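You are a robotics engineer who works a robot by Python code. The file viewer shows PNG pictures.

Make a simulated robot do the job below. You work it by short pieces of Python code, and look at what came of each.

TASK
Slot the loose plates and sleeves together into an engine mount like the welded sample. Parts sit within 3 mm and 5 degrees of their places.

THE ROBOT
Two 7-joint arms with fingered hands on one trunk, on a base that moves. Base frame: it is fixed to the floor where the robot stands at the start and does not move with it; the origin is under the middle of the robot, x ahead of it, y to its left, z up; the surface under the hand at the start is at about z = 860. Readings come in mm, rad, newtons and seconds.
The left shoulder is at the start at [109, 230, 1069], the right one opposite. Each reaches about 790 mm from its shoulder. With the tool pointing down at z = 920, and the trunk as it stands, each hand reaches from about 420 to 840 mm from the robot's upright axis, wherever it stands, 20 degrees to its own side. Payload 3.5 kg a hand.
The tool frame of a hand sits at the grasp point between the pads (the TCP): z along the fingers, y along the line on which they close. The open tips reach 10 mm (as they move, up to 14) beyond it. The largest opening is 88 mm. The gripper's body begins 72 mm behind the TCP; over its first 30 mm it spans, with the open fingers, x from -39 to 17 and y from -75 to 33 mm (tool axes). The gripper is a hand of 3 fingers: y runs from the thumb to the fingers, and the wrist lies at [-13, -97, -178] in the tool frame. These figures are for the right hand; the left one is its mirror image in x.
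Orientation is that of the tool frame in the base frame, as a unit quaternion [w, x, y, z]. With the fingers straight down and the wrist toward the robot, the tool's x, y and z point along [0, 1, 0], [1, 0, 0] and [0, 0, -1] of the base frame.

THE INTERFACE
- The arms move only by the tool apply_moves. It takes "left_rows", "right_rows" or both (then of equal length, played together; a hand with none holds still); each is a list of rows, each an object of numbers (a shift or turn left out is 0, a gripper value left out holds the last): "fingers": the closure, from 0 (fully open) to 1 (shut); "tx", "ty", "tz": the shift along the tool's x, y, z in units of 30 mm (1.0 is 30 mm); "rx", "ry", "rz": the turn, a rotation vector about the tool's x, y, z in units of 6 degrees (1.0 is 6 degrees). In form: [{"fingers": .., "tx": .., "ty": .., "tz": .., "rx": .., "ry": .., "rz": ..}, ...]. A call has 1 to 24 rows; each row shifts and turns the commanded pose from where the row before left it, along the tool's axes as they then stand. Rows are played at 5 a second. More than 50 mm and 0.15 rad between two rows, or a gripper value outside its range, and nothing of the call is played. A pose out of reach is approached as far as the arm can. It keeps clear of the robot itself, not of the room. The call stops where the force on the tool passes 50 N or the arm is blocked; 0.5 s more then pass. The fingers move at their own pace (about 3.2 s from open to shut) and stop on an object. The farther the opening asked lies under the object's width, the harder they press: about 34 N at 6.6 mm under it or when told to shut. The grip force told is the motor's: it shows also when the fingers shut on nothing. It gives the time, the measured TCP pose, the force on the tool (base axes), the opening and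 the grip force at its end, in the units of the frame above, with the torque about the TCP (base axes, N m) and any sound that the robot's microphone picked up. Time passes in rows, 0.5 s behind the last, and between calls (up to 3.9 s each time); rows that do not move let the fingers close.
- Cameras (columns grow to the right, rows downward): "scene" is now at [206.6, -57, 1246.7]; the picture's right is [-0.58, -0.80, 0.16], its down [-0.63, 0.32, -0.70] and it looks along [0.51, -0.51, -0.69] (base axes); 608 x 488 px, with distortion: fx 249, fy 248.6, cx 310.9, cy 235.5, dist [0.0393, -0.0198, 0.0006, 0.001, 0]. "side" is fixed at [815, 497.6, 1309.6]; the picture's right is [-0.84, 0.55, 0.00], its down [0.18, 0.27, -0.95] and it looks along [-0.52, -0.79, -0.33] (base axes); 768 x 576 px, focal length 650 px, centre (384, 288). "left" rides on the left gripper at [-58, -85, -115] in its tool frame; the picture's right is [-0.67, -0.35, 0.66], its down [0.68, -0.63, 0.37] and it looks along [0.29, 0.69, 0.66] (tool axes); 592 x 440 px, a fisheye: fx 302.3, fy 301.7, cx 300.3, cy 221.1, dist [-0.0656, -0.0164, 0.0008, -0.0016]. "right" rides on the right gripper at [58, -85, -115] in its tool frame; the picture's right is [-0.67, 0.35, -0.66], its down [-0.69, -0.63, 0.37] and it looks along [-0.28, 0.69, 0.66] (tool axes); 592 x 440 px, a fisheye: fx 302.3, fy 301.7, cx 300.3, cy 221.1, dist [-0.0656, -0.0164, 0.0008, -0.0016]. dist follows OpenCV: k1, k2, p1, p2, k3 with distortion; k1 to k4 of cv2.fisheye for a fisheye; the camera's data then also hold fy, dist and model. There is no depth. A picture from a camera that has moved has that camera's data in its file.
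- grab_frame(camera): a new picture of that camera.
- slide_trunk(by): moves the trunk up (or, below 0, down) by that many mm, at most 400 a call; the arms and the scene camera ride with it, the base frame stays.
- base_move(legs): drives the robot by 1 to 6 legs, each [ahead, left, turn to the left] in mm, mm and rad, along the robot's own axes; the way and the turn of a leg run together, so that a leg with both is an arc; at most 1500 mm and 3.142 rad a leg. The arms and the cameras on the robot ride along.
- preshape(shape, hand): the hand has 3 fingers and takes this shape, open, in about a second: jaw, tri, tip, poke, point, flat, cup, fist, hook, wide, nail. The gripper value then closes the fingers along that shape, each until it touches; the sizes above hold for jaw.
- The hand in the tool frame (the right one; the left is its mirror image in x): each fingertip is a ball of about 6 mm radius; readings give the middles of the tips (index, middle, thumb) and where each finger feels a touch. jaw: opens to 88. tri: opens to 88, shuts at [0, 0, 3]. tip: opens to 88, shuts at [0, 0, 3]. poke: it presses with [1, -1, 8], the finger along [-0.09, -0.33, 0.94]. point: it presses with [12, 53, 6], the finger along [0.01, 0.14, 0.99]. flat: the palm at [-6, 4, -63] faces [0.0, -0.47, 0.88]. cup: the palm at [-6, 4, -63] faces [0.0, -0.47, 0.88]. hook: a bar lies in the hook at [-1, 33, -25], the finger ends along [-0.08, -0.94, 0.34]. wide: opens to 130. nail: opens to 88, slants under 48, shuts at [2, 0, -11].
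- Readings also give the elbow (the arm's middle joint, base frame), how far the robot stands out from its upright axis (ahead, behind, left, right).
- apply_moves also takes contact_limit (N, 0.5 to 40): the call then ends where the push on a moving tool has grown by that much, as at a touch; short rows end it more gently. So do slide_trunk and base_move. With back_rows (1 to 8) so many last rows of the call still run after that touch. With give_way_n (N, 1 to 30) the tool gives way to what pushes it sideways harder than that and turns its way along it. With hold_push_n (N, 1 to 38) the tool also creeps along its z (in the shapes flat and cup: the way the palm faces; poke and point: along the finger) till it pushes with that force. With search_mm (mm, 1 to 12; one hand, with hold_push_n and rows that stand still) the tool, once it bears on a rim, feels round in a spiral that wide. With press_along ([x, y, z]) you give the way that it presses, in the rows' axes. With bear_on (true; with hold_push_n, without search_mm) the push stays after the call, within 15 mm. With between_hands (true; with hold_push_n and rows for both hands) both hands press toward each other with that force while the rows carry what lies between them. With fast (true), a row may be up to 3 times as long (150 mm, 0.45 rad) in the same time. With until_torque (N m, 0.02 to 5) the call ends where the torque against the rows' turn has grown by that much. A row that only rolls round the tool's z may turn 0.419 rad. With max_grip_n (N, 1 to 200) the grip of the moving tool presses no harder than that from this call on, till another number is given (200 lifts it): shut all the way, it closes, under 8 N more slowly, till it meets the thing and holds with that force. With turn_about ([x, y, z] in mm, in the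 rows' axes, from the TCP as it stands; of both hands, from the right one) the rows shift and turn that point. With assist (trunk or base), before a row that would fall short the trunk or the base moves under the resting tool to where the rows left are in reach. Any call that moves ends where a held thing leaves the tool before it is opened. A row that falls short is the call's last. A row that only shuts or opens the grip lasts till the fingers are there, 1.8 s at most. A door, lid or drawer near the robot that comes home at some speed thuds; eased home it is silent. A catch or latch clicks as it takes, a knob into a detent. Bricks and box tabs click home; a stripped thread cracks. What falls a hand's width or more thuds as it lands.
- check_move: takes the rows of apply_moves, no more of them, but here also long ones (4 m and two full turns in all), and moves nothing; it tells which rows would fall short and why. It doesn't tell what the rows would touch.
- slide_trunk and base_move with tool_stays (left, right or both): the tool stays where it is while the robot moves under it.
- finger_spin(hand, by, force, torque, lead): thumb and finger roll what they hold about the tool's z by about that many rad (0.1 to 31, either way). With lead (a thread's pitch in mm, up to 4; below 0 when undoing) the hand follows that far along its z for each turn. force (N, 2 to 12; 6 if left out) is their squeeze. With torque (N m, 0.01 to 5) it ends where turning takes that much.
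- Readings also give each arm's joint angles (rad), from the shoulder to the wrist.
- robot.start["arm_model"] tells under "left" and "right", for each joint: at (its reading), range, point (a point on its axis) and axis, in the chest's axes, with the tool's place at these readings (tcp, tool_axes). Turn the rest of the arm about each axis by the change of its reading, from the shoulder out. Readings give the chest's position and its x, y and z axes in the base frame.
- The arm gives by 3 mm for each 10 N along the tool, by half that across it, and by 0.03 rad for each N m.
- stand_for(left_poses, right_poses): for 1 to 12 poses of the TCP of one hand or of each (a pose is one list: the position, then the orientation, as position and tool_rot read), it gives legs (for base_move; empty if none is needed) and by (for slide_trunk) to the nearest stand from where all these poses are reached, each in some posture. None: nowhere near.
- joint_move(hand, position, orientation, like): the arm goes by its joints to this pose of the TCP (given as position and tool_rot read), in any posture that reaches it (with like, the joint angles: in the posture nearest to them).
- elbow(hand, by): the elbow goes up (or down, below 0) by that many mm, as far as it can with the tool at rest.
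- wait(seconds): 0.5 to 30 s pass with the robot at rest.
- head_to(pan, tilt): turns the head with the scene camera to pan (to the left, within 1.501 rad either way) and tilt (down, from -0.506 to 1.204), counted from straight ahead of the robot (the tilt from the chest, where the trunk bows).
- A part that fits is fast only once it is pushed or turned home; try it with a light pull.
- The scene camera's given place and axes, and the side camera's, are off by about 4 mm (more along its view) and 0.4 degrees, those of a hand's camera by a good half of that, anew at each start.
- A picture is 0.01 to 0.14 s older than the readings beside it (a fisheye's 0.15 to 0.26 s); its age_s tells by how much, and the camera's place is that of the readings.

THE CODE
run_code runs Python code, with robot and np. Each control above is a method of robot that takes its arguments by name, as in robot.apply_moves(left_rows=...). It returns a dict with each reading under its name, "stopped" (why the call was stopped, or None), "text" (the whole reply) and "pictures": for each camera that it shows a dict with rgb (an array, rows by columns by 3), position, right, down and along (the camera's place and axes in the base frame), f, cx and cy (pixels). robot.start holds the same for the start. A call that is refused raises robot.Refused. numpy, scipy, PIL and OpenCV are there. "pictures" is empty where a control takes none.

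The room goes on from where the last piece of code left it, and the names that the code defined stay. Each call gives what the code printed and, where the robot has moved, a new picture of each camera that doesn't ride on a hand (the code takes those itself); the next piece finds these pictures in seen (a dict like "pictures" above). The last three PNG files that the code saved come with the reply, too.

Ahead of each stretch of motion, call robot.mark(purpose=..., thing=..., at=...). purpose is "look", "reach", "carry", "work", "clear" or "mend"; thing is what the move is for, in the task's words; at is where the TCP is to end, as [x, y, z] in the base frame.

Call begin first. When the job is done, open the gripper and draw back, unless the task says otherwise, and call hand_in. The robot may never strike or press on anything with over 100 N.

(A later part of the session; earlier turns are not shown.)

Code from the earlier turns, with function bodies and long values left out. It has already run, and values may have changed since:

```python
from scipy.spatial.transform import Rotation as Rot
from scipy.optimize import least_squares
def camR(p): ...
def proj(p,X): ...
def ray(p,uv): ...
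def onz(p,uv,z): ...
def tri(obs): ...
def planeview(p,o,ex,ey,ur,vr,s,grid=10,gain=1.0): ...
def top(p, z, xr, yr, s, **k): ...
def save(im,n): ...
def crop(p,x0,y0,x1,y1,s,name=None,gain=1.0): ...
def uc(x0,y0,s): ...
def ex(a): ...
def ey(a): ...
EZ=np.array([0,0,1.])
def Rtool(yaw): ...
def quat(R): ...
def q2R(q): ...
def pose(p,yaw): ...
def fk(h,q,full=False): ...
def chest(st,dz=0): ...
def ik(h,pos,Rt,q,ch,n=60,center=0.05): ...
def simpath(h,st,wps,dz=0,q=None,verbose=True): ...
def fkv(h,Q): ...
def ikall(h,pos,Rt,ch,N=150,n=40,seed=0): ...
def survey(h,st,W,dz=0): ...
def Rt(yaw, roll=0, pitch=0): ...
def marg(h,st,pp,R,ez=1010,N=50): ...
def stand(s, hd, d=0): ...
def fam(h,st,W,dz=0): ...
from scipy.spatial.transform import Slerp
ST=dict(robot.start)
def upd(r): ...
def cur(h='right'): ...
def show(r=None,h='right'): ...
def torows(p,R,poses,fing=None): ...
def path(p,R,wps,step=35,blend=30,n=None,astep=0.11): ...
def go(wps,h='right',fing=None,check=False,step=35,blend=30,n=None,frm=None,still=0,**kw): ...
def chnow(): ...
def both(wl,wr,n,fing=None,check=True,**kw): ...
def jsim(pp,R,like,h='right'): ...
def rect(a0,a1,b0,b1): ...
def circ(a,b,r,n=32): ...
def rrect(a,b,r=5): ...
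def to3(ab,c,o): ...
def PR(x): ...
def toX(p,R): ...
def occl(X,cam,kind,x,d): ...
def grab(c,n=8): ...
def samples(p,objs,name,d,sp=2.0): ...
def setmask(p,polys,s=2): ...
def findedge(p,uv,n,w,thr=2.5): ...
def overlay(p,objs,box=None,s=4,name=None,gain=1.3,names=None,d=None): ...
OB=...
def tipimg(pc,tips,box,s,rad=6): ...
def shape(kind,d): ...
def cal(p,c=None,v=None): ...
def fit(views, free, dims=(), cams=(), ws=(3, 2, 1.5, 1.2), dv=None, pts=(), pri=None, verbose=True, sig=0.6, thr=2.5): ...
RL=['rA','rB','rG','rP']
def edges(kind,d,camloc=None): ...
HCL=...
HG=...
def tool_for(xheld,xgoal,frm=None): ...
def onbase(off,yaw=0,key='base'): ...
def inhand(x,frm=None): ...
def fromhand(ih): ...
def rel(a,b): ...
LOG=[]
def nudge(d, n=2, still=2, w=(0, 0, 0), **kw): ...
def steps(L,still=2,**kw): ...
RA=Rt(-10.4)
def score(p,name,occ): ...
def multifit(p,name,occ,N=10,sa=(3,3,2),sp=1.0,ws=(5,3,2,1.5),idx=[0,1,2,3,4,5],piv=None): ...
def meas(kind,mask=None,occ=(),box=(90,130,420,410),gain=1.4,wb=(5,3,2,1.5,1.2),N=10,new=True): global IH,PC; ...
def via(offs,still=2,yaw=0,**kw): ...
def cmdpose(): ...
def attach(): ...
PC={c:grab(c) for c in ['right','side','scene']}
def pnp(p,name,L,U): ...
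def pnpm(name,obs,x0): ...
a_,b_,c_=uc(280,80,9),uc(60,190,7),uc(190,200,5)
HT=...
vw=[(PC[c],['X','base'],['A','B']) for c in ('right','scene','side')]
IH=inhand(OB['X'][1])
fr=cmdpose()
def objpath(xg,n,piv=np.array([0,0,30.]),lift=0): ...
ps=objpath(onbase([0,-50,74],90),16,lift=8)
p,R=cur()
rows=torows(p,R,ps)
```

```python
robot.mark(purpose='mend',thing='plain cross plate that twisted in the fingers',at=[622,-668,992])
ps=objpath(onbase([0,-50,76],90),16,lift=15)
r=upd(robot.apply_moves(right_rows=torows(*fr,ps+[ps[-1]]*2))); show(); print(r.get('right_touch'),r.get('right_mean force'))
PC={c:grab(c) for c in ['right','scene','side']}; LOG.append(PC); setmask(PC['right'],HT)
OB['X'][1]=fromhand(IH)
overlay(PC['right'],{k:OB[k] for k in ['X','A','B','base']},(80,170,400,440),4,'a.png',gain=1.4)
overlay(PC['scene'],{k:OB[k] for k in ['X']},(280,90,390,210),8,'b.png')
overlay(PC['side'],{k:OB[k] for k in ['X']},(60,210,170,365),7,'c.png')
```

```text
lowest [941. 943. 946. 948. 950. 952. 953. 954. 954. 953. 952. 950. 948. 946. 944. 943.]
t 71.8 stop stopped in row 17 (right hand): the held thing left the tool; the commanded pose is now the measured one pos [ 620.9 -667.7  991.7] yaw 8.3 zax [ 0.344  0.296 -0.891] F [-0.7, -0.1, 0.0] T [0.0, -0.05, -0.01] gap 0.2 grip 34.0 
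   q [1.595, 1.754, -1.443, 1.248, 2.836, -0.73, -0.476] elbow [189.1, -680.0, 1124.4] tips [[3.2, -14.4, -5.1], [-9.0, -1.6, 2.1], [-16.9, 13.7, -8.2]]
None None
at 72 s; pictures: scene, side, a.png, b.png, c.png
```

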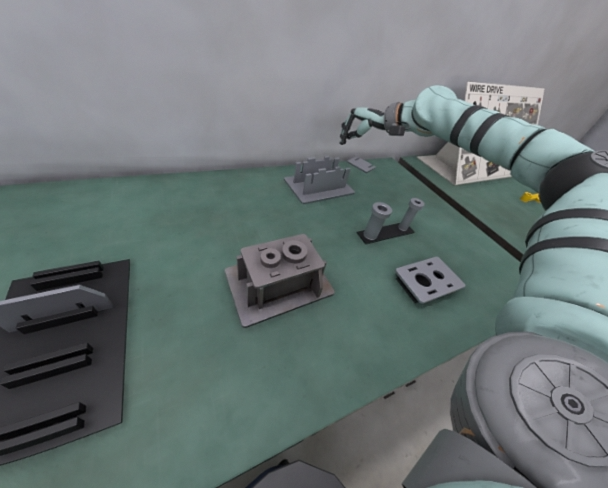

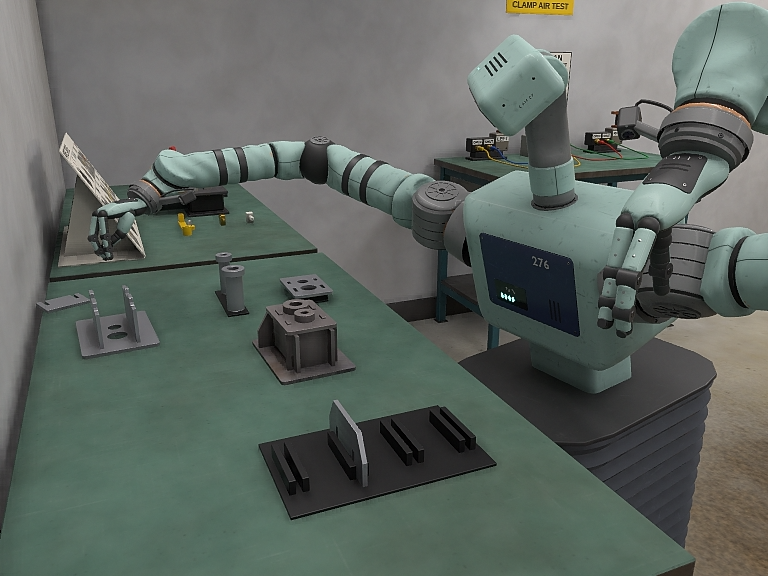

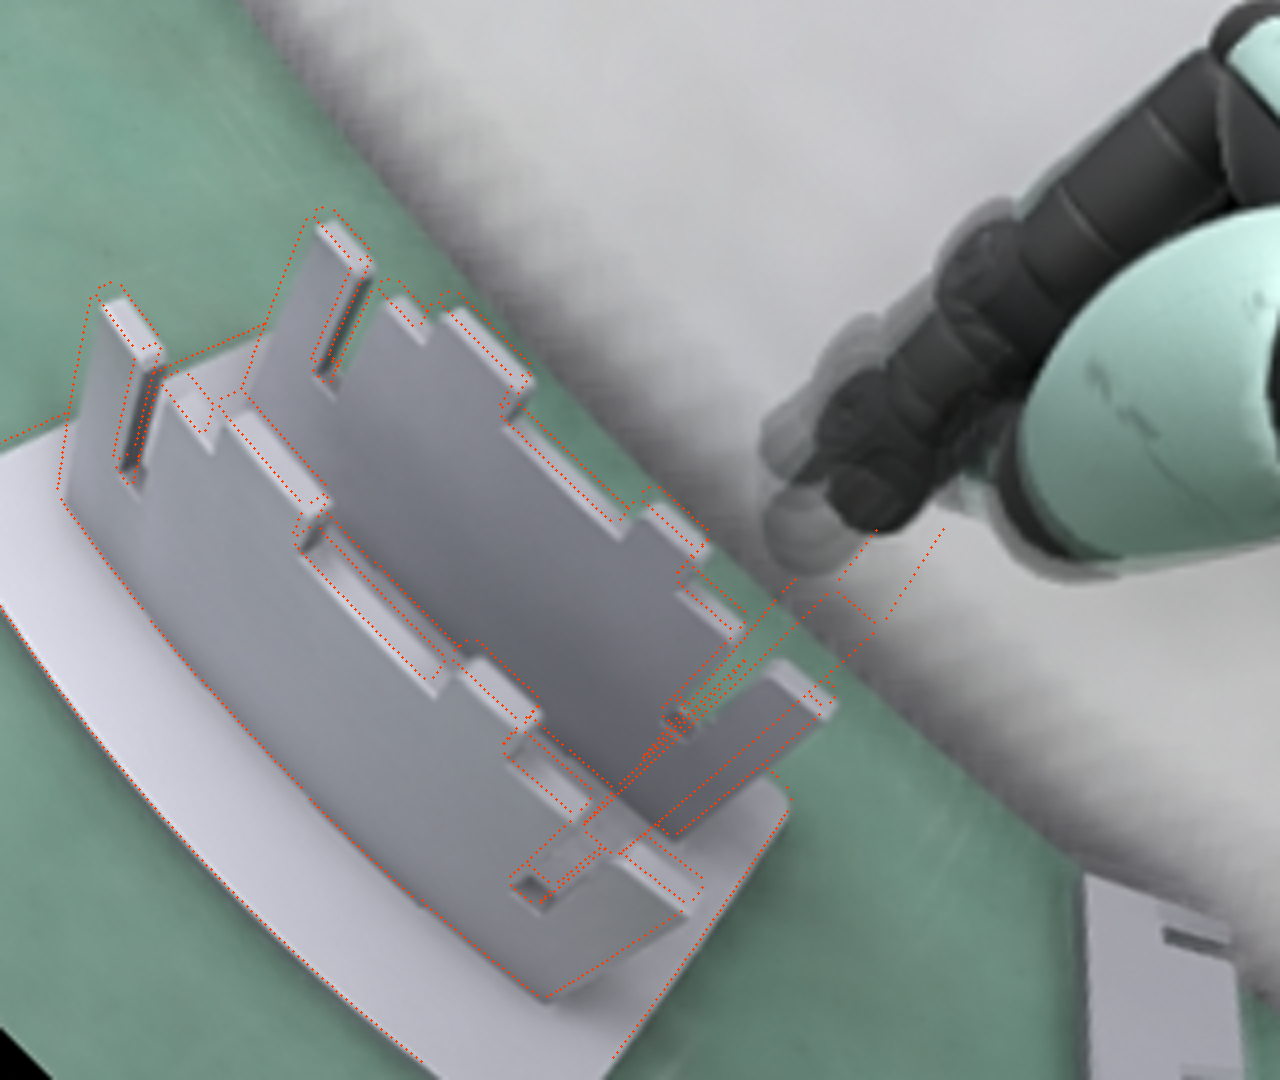

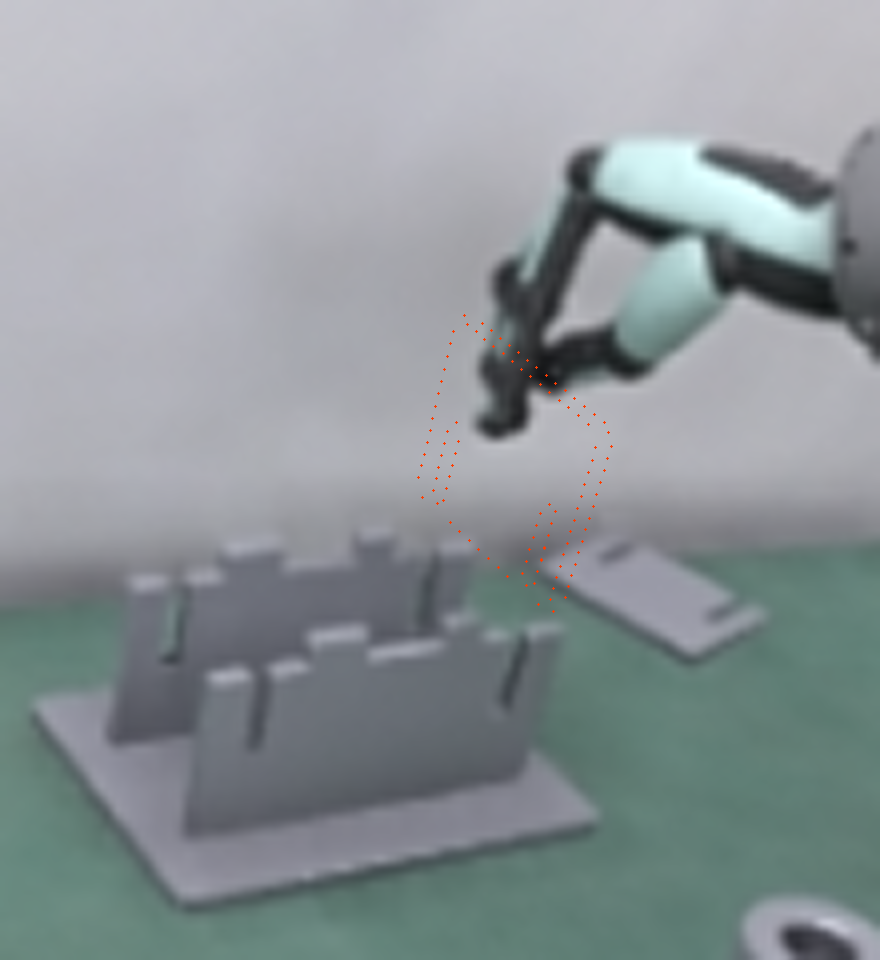

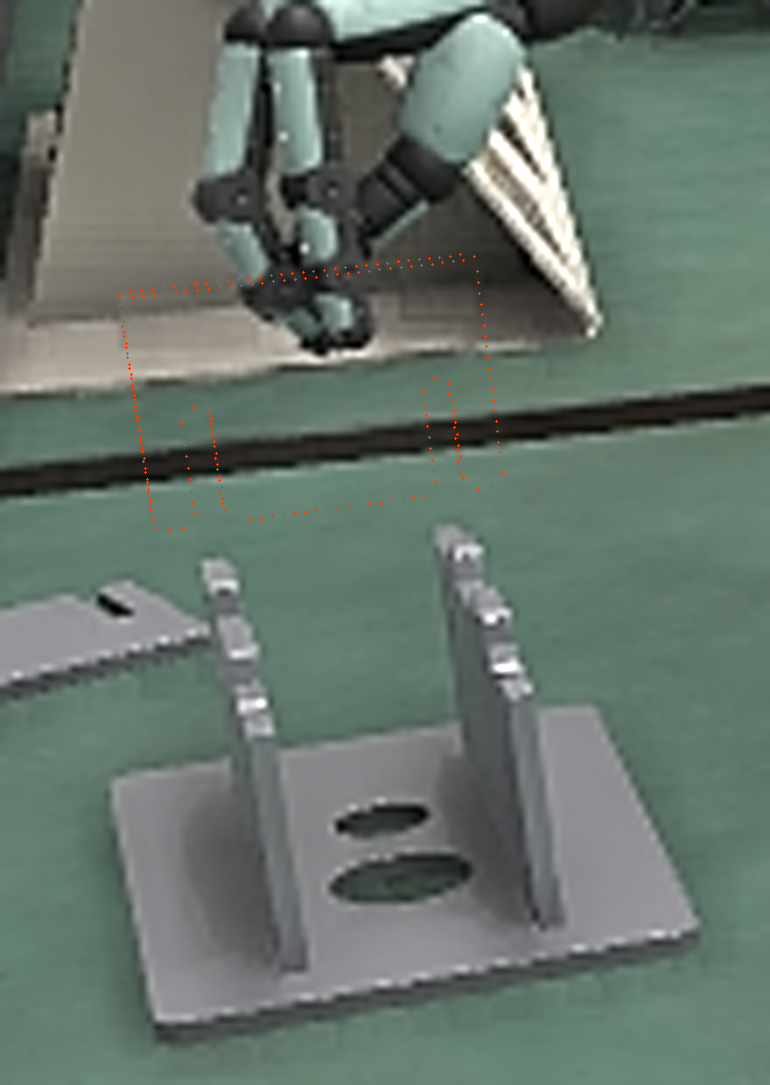

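```python
print(ST['text'][:400])
PC={c:grab(c) for c in ['right','scene','side']}; LOG.append(PC); setmask(PC['right'],HT); PF=PC
save(np.hstack([top(cal(PC[c]),867,(620,790),(-880,-700),3,grid=20) for c in ['scene','side','right']]),'a.png')
crop(PC['right'],0,0,592,440,2,'b.png',gain=1.2)
crop(PC['side'],0,240,130,360,8,'c.png',gain=1.4)
```

```text
time_s: 71.8
left_position: [389.0, 210.4, 1133.3]
left_tool_rot: [0.0, 0.607, 0.794, -0.002]
left_wrist_force: [0.5, -0.5, -0.7]
left_ft_torque: [-0.01, 0.0, 0.01]
left_finger_gap: 87.9
left_grip_force: 0.0
left_shape: jaw
left_fingertips: [[-4.8, 49.1, 2.2], [9.4, 49.9, 3.5], [0.2, -50.0, 1.2]]
left_joint angles: [2.351, 1.943, -1.316, 2.059, 2.384, -2.054, 1.541]
left_elbow: [93.8, 347.2, 1164.
at 72 s; pictures: a.png, b.png, c.png
```

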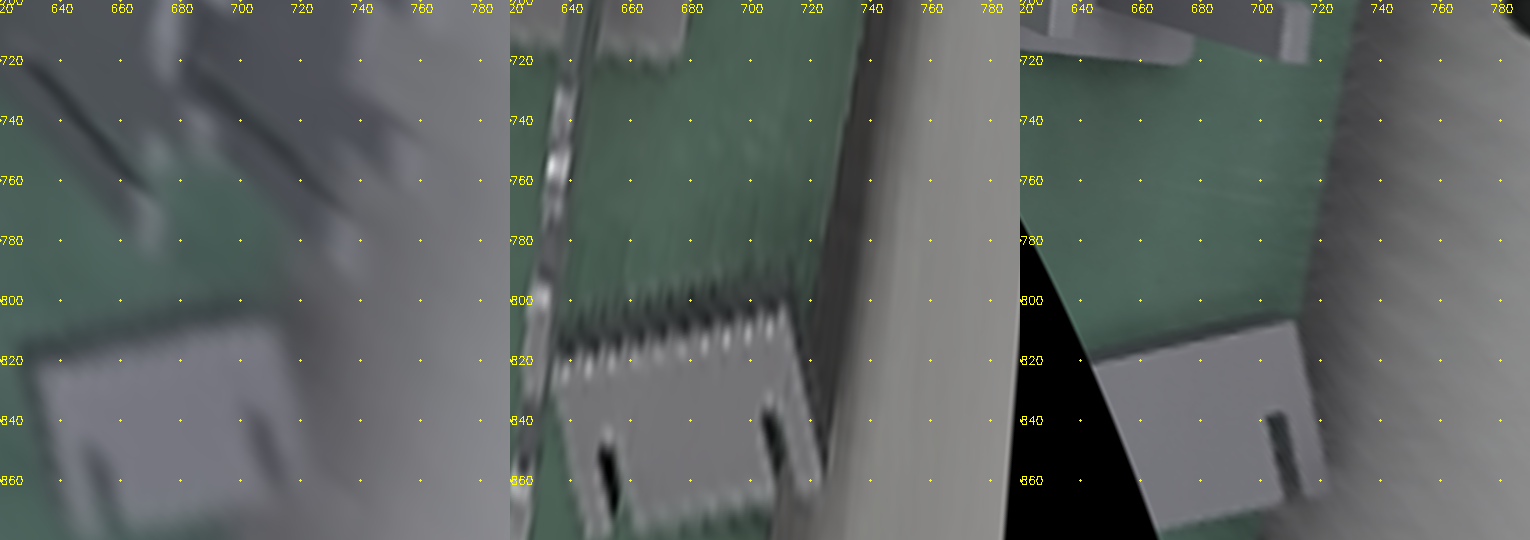

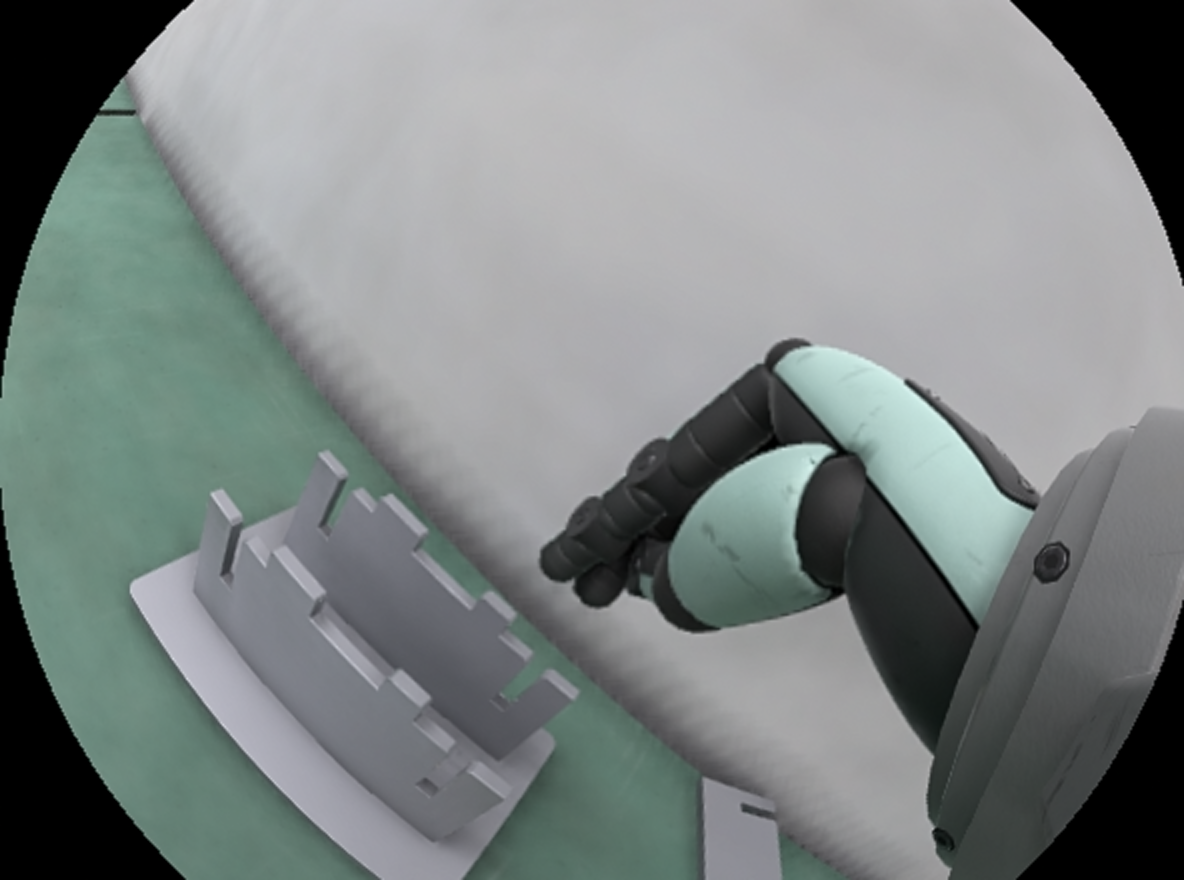

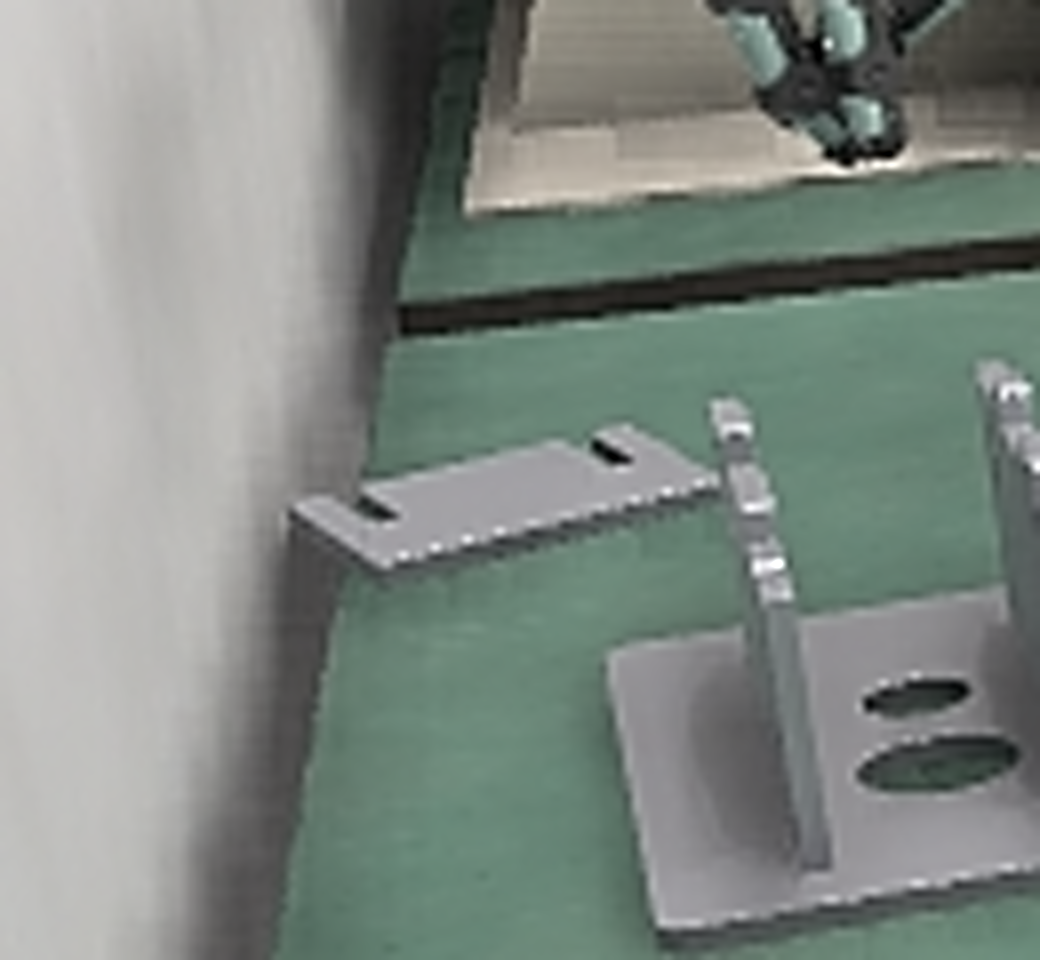

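```python
attach()
fit([(PF['right'],['A','B','base'],[])],{'A':[0,1,2,3,4,5],'B':[0,1,2,3,4,5],'base':[0,1,2,3]},ws=(5,3,2,1.5)); print(rel('A','base').round(2),rel('B','base').round(2))
OB['base'][1]=np.array([627.6,-631.0,867.0,-5.95,-0.2,-0.2]); attach()
fr=cmdpose()
gG=np.array([485.2,-79.3,911.])+0.8*ex(-10.4)
wp=[(np.array([560,-450,1005.]),Rt(-3,5,5)),(gG-ey(-10.4)*110+[10,0,70],RA),(gG-ey(-10.4)*5+[0,0,52],RA),(gG,RA)]
r=go(wp,check=True,n=22,frm=fr); assert 'every row' in r['text']
robot.mark(purpose='reach',thing='chamfered cross plate in the rack',at=list(gG))
r=go(wp,n=22,frm=fr,still=2,fing=0.72)
PC={c:grab(c) for c in ['right','scene','side']}; LOG.append(PC); setmask(PC['right'],HCL)
fit([(PC['right'],['G'],RL)],{'G':[0,1,2,3]},ws=(6,4,3,2,1.5))
print(inhand(OB['G'][1])[0])
overlay(PC['right'],{k:OB[k] for k in ['G']},(100,130,420,400),4,'a.png')
```

```text
res [(0, 'A', 359, 0.13), (0, 'B', 303, 0.25), (0, 'base', 213, 0.11)]
A [ 600.99 -629.2   864.71   -5.91   -0.78    0.01] sd [0.14 0.11 0.19 0.1  0.11 0.13]
B [ 656.93 -634.92  864.81   -6.1    -0.44    0.22] sd [0.25 0.11 0.21 0.17 0.25 0.15]
base [ 628.53 -632.1   864.97   -6.12   -0.2    -0.2 ] sd [0.09 0.07 0.16 0.07]
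[-27.69  -0.05  -0.16   0.22  -0.58   0.21] [28.54  0.22 -0.26  0.02 -0.24  0.42]
cmd offset [3.2 1.9 0.3] [-0.06 -0.06 -0.04] [1400. 1400. 1400.]
22 every row is in reach
right fingertips at the last pose, as now bent (base frame): [[480.0, -77.0, 912.0], [481.0, -89.0, 912.0], [491.0, -98.0, 919.0]]
t 77.9 stop None pos [482.8 -81.3 911.8] yaw -10.4 zax [ 0.001 -0.002 -1.   ] F [0.2, 0.3, -0.3] T [0.02, 0.02, 0.01] gap 24.6 grip 0.1 
   q [2.288, 0.445, -1.689, 1.691, 1.873, -1.669, 2.482] elbow [364.9, -349.9, 1187.5] tips [[4.6, 18.8, 3.2], [-9.3, 19.5, 2.7], [0.6, -19.3, 2.9]]
res [(0, 'G', 169, 0.22)]
G [485.61 -79.89 864.21 -10.71   0.     0.  ] sd [0.31 0.11 0.36 0.18]
[ 1.95786363  2.4371961  47.59378431]
at 78 s; pictures: scene, side, a.png
```

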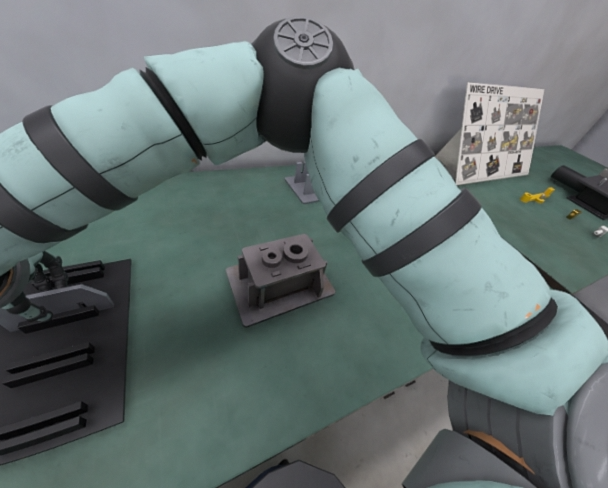

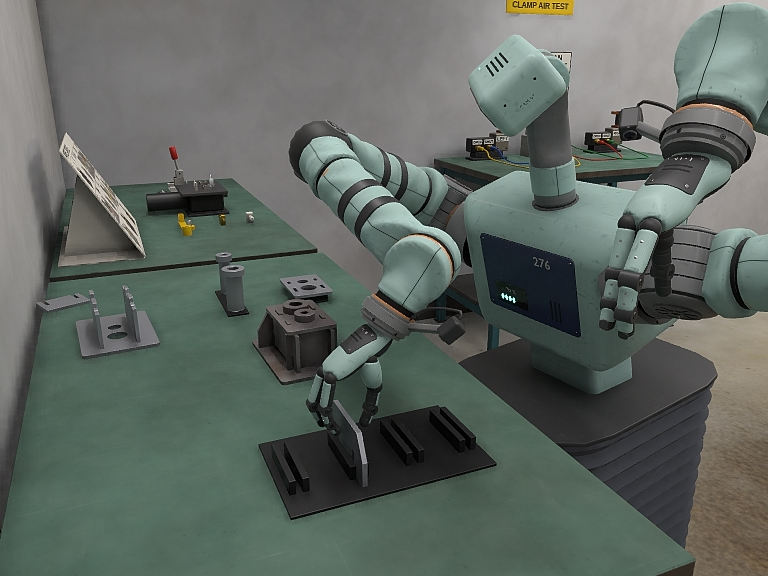

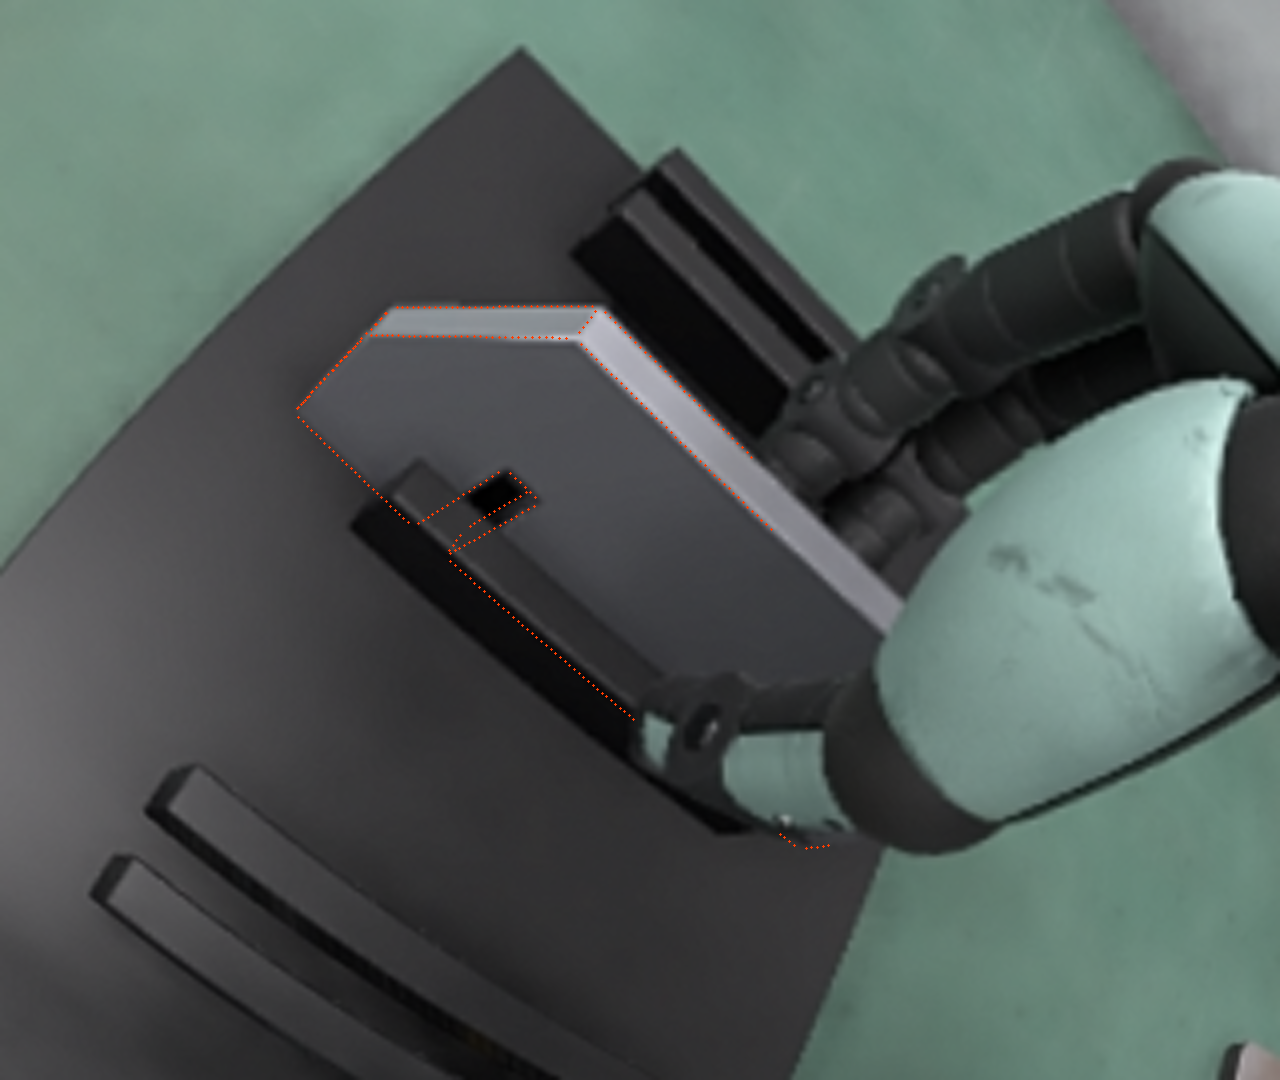

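```python
r=upd(robot.apply_moves(right_rows=[{'tx':1.3/30,'ty':1.2/30,'fingers':0.76},{'tx':1.2/30,'ty':1.1/30,'fingers':0.80},{'fingers':1.0},{},{}],max_grip_n=10)); show(); print(r.get('right_touch'),r.get('right_mean force'))
IH=inhand(OB['G'][1]); print(IH[0])
```

```text
t 80.2 stop None pos [486.7 -79.9 912.6] yaw -10.3 zax [ 0.003 -0.    -1.   ] F [-0.4, 0.3, -0.4] T [-0.01, 0.01, 0.0] gap 1.5 grip 10.1 
   q [2.286, 0.442, -1.688, 1.677, 1.873, -1.669, 2.47] elbow [367.9, -346.8, 1187.4] tips [[5.2, 6.4, 3.1], [-9.5, 6.9, 3.6], [-0.1, -7.0, 2.0]]
[[4.9, 2.0, 2.5], [-9.3, 2.9, 3.6], [0.2, -3.3, 1.8]] [0.57, -0.04, 0.19]
[-0.1940525 -1.209815  48.3891882]
at 80 s; pictures: scene, side
```

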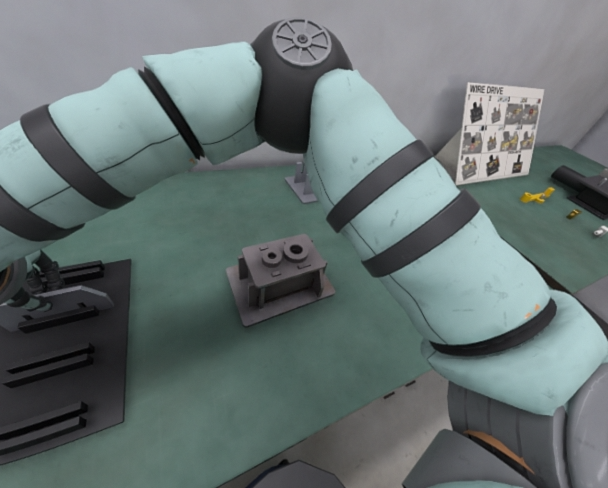

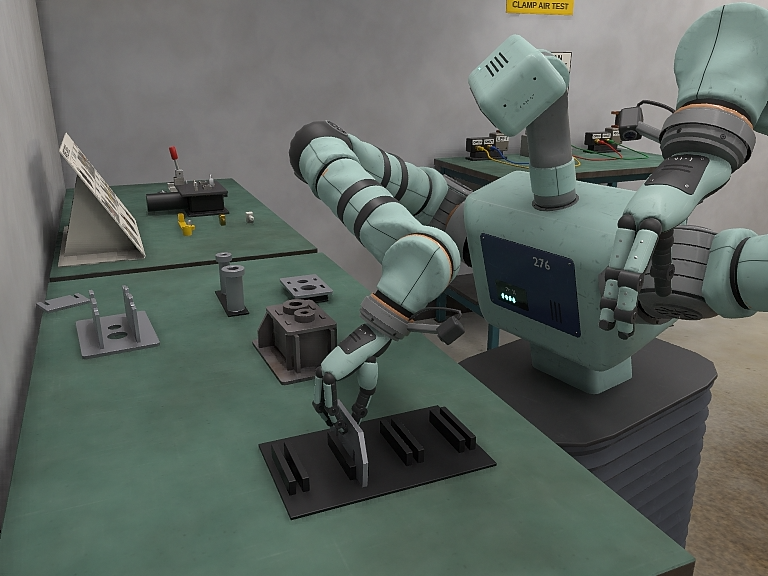

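```python
robot.mark(purpose='carry',thing='chamfered cross plate',at=[633,-581,915])
def camrel(p,x):
    # pose of a part in the tool frame, from the hand camera alone
    q=cal(p); Rc=camR(q); o,R=PR(x); return TC[0]+TC[1].T@(Rc@(o-q['position'])),TC[1].T@Rc@R
L_=[(l['right'],l['right']['tool']) for l in LOG]
Ts=[];Rs=[]
for p_,(tp_,tR) in L_:
    q=cal(p_,v=np.zeros(6)); Ts.append(tR.T@(q['position']-tp_)); Rs.append(camR(q)@tR)
TC=(np.mean(Ts,0),Rot.from_matrix(Rs).mean().as_matrix()); print(TC[0],np.std(Ts,0))
def ihshow(p):
    a,R=camrel(p,OB['X'][1]); print('IN HAND',a.round(2),Rot.from_matrix(Rt(0)@R).as_euler('ZYX',degrees=True).round(2))
def held(kind,occ=(),mask=None,N=6,box=(140,160,400,380),ov=True):
    global PC,IH
    PC={c:grab(c) for c in ['right','side','scene']}; setmask(PC['right'],mask or HG)
    OB['X']=[kind,fromhand(IH)]; multifit(PC['right'],'X',list(occ),N=N,sa=(2,2,1.5),sp=.5,ws=(4,3,2,1.5)); IH=inhand(OB['X'][1]); ihshow(PC['right'])
    if ov: overlay(PC['right'],{'X':OB['X']},box,5,'a.png',gain=1.6)
r=upd(robot.apply_moves(right_rows=[{'tz':-d/30} for d in (3,5,5)]+[{},{}])); show(); print(r.get('right_touch'),r.get('right_mean force'))
held('gusset',['rG'])
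assert r['stopped'] is None and IH[0][2]<51
r=upd(robot.apply_moves(right_rows=[{'tz':-d/30} for d in (5,9,9,5)]+[{},{}])); show(); print(r.get('right_touch'),r.get('right_mean force'))
held('gusset',['rG'])
```

```text
[  60.46480618  -85.95827259 -115.63214255] [0.67580433 0.71713726 0.786559  ]
t 81.3 stop None pos [485.7 -79.6 925.4] yaw -10.3 zax [ 0.001 -0.002 -1.   ] F [0.1, -0.2, -2.6] T [-0.01, -0.03, 0.0] gap 1.4 grip 10.3 
   q [2.307, 0.452, -1.676, 1.67, 1.902, -1.681, 2.454] elbow [364.3, -345.4, 1193.0] tips [[5.2, 6.4, 3.1], [-9.5, 6.9, 3.6], [0.7, -6.9, 2.6]]
[[4.9, 2.7, 3.0], [-8.6, 3.0, 4.3], [0.3, -2.8, 2.6]] [0.18, 0.09, -2.79]
scores [0.78, 0.78, 0.77, 0.77, 0.77, 0.77]
res [(0, 'X', 257, 0.19)]
X [485.28 -78.12 878.32 -10.7   -2.28   0.76] sd [0.1  0.1  0.2  0.09 0.12 0.13]
IN HAND [ 1.64 -0.98 47.35] [-0.34 -2.2   0.81]
t 82.6 stop None pos [487.3 -79.6 954.7] yaw -10.4 zax [ 0.001 -0.002 -1.   ] F [0.0, 0.1, -3.4] T [0.0, 0.04, 0.01] gap 1.4 grip 9.6 
   q [2.349, 0.475, -1.651, 1.648, 1.965, -1.707, 2.412] elbow [357.1, -350.6, 1202.3] tips [[5.2, 6.4, 3.1], [-9.5, 6.9, 3.6], [0.7, -6.9, 2.6]]
[[4.8, 3.1, 3.1], [-9.3, 2.7, 4.1], [0.1, -3.0, 2.1]] [0.48, -0.24, -2.52]
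scores [0.82, 0.82, 0.82, 0.82, 0.82, 0.26]
res [(0, 'X', 325, 0.16)]
X [485.47 -77.02 905.87 -11.51  -1.04   0.17] sd [0.08 0.09 0.18 0.08 0.09 0.12]
IN HAND [ 1.17 -1.94 47.56] [-1.16 -0.93  0.22]
at 83 s; pictures: scene, side, a.png
```

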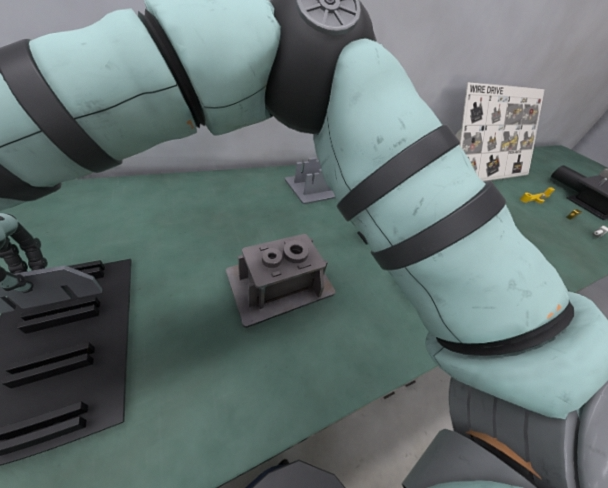

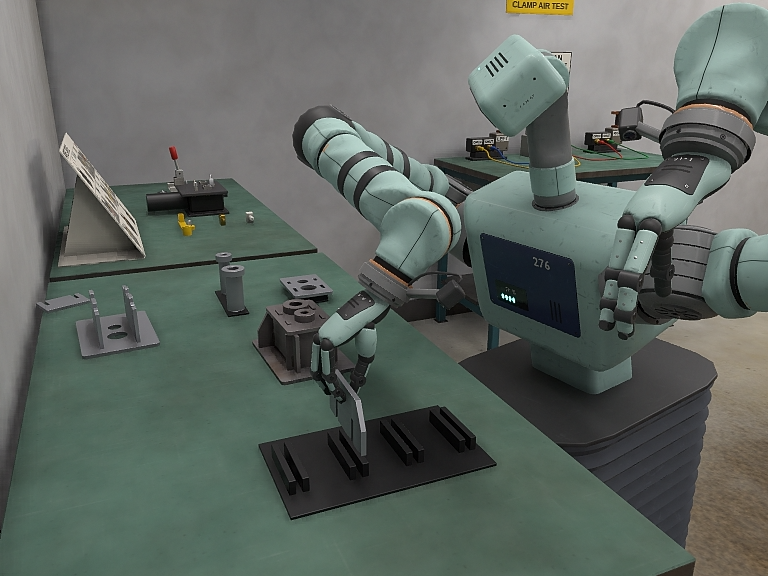

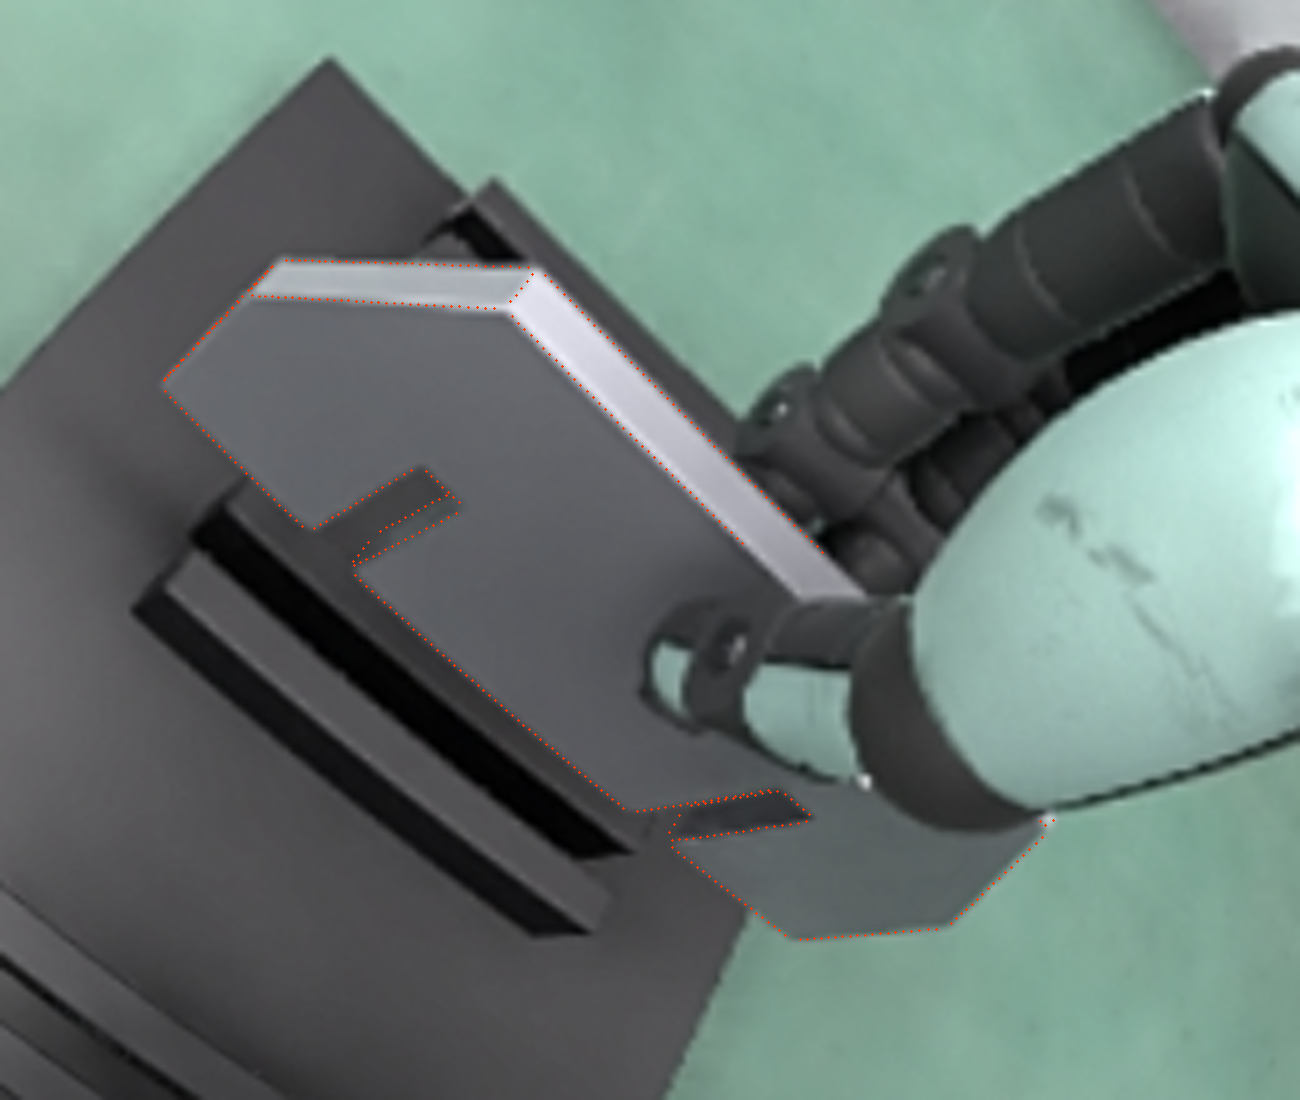

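```python
pg,Rg=tool_for(OB['X'][1],onbase([0,53,72],-90)); print(pg)
fr=cmdpose()
wp=[(pg+[-8,50,10],Rt(-90)),(pg,Rg)]
r=go(wp+[(pg+[0,-3,-74],Rg)],check=True,n=24,frm=fr); assert 'every row' in r['text']
r=go(wp,n=20,frm=fr,still=2); meas('gusset',occ=['A','B'],N=10,box=(60,160,400,440)); ihshow(PC['right'])
```

```text
[ 630.37549358 -580.7956752   987.60758244]
cmd offset [-1.   0.1 -1.3] [ 0.14  0.09 -0.05] [1400. 1400. 1400.]
24 every row is in reach
right fingertips at the last pose, as now bent (base frame): [[634.0, -591.0, 911.0], [620.0, -590.0, 910.0], [630.0, -577.0, 911.0]]
t 87.8 stop None pos [ 630.4 -581.   985.3] yaw -94.8 zax [ 0.003  0.016 -1.   ] F [0.4, -0.7, -1.8] T [0.02, -0.01, 0.0] gap 2.5 grip 9.8 
   q [2.224, 1.052, -2.114, 1.0, 2.32, -2.032, 2.592] elbow [338.7, -530.2, 1187.1] tips [[5.2, 6.4, 3.1], [-8.9, 6.1, 2.9], [1.2, -6.9, 2.0]]
scores [0.74, 0.48, 0.45, 0.42, 0.42, 0.42, 0.39, 0.38, 0.37, 0.15]
res [(0, 'X', 302, 0.18)]
X [ 630.06 -577.35  936.63  -99.56    2.95   -0.94] sd [0.11 0.1  0.22 0.11 0.12 0.14]
res [(0, 'base', 219, 0.06)]
base [ 627.88 -630.36  866.     -5.87   -0.2    -0.2 ] sd [0.06 0.09 0.2  0.06]
rel [ -3.    52.71  70.83 -93.71   3.13  -1.15] inhand [-0.71 -2.83 48.72] [-4.75  2.02 -0.94] meanF [-0.18, -0.15, -3.02] [[6.2, 3.1, 3.3], [-8.5, 1.4, 3.3], [0.0, -2.9, 1.8]]
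IN HAND [ 0.44 -3.92 47.85] [-4.71  2.06 -1.05]
at 88 s; pictures: scene, side, a.png
```

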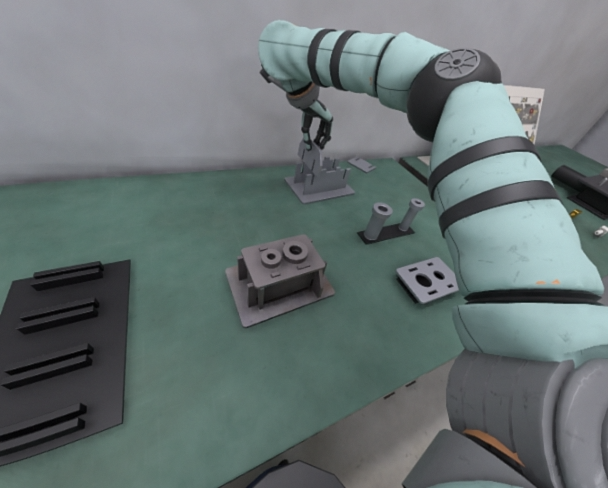

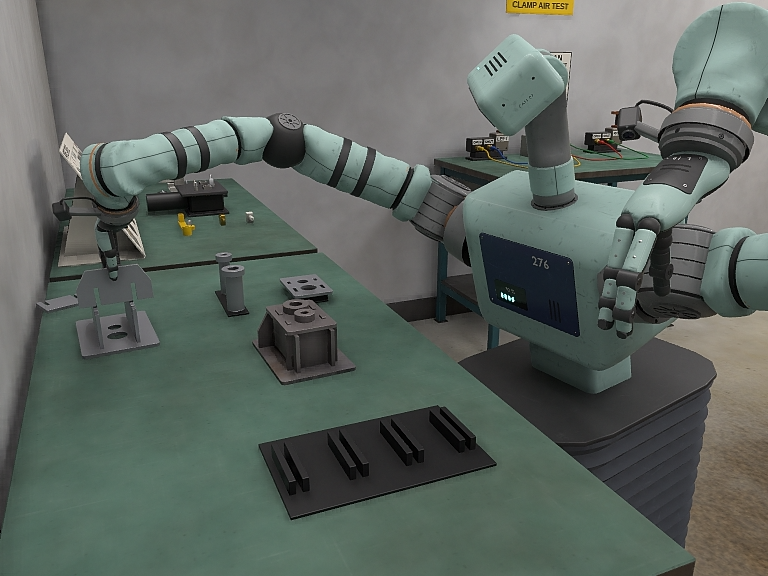

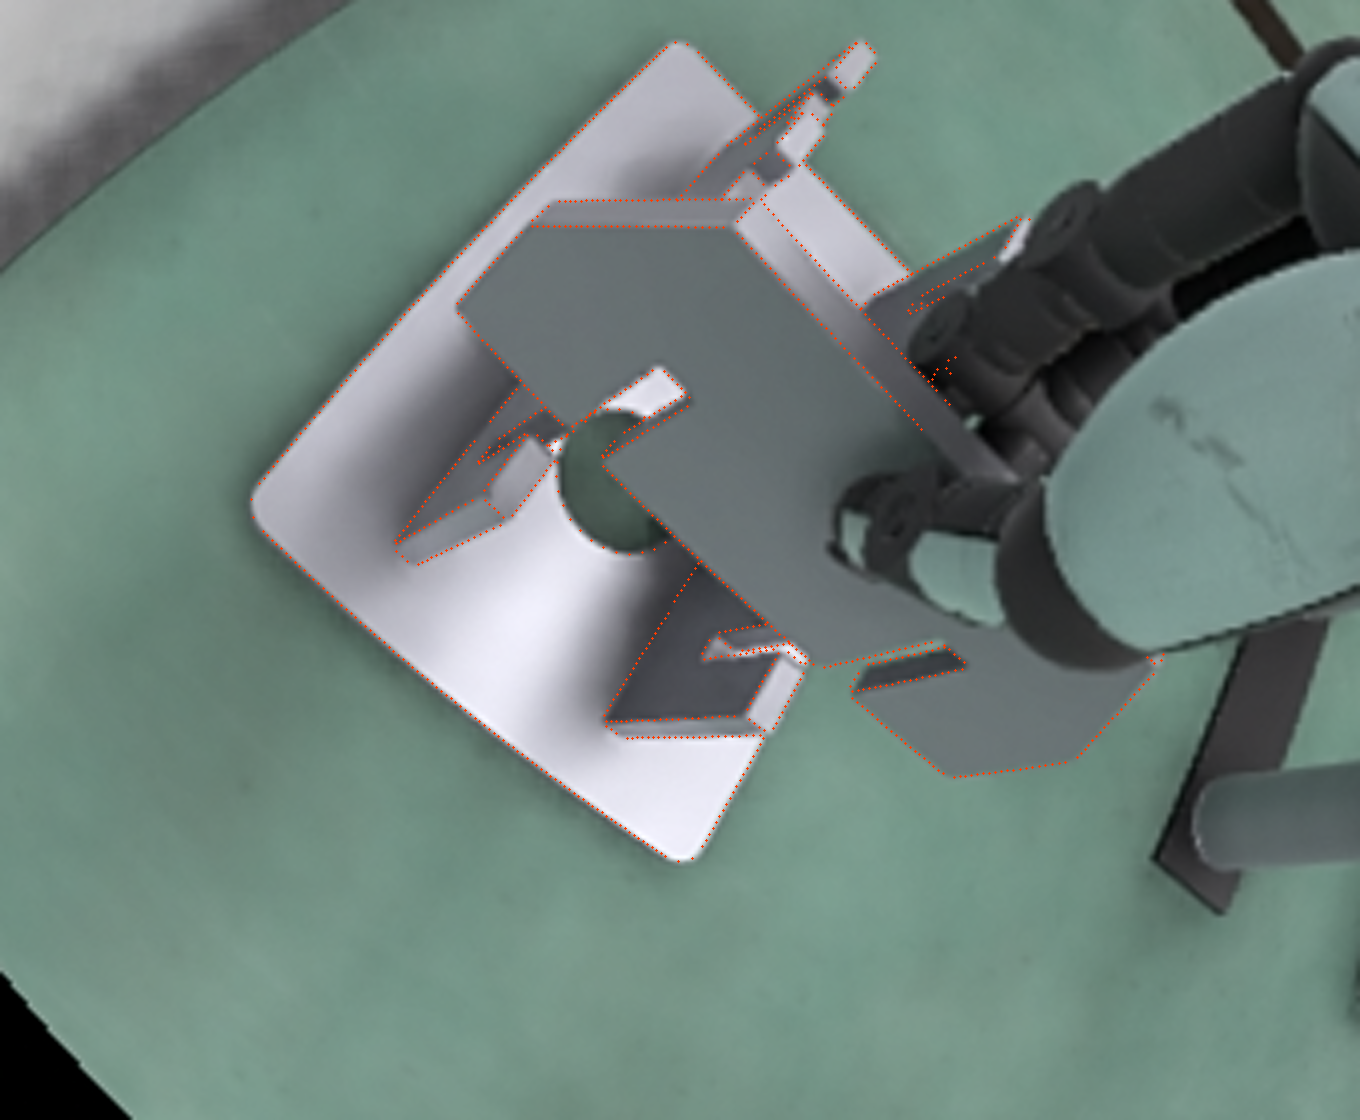

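```python
robot.mark(purpose='work',thing='chamfered cross plate into the side plates\' notches',at=[633,-581,915])
def glide(off0,zs,yaw,n=3,still=2,**kw):
    p,R=cur(); t=tool_for(OB['X'][1],onbase(off0,yaw)); ps=path(p,R,[t],n=n)
    ps+=[tool_for(OB['X'][1],onbase([off0[0],off0[1],z],yaw)) for z in zs]
    r=upd(robot.apply_moves(right_rows=torows(p,R,ps+[ps[-1]]*still),**kw)); show(); return r
r=glide([-0.3,50.3,65],[62.5,59,55],-90,contact_limit=3); meas('gusset',occ=['A','B'],N=8,box=(60,160,400,440)); ihshow(PC['right'])
```

```text
t 89.7 stop None pos [ 631.8 -580.8  972.3] yaw -91.3 zax [ 0.008 -0.042 -0.999] F [0.8, -0.5, -3.6] T [0.0, -0.02, 0.04] gap 2.5 grip 10.2 
   q [2.211, 1.065, -2.115, 1.079, 2.218, -1.972, 2.587] elbow [336.9, -536.4, 1183.0] tips [[5.2, 6.4, 3.1], [-9.2, 7.1, 3.8], [0.2, -7.3, 2.4]]
scores [0.69, 0.69, 0.69, 0.69, 0.68, 0.67, 0.34, 0.33]
res [(0, 'X', 329, 0.19)]
X [ 633.11 -578.53  923.1   -92.22    1.48    1.63] sd [0.09 0.1  0.19 0.1  0.11 0.13]
res [(0, 'base', 224, 0.08)]
base [ 628.24 -631.23  866.52   -5.86   -0.2    -0.2 ] sd [0.06 0.09 0.19 0.06]
rel [ -0.35  52.72  56.77 -86.36   1.7    1.44] inhand [ 0.84 -4.35 49.07] [-0.98  3.87  1.1 ] meanF [0.13, 0.04, -2.71] [[5.0, 4.1, 2.5], [-8.9, 3.7, 3.9], [-0.5, -2.7, 2.2]]
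IN HAND [ 1.55 -4.94 48.08] [-0.97  3.7   0.97]
at 90 s; pictures: scene, side, a.png
```

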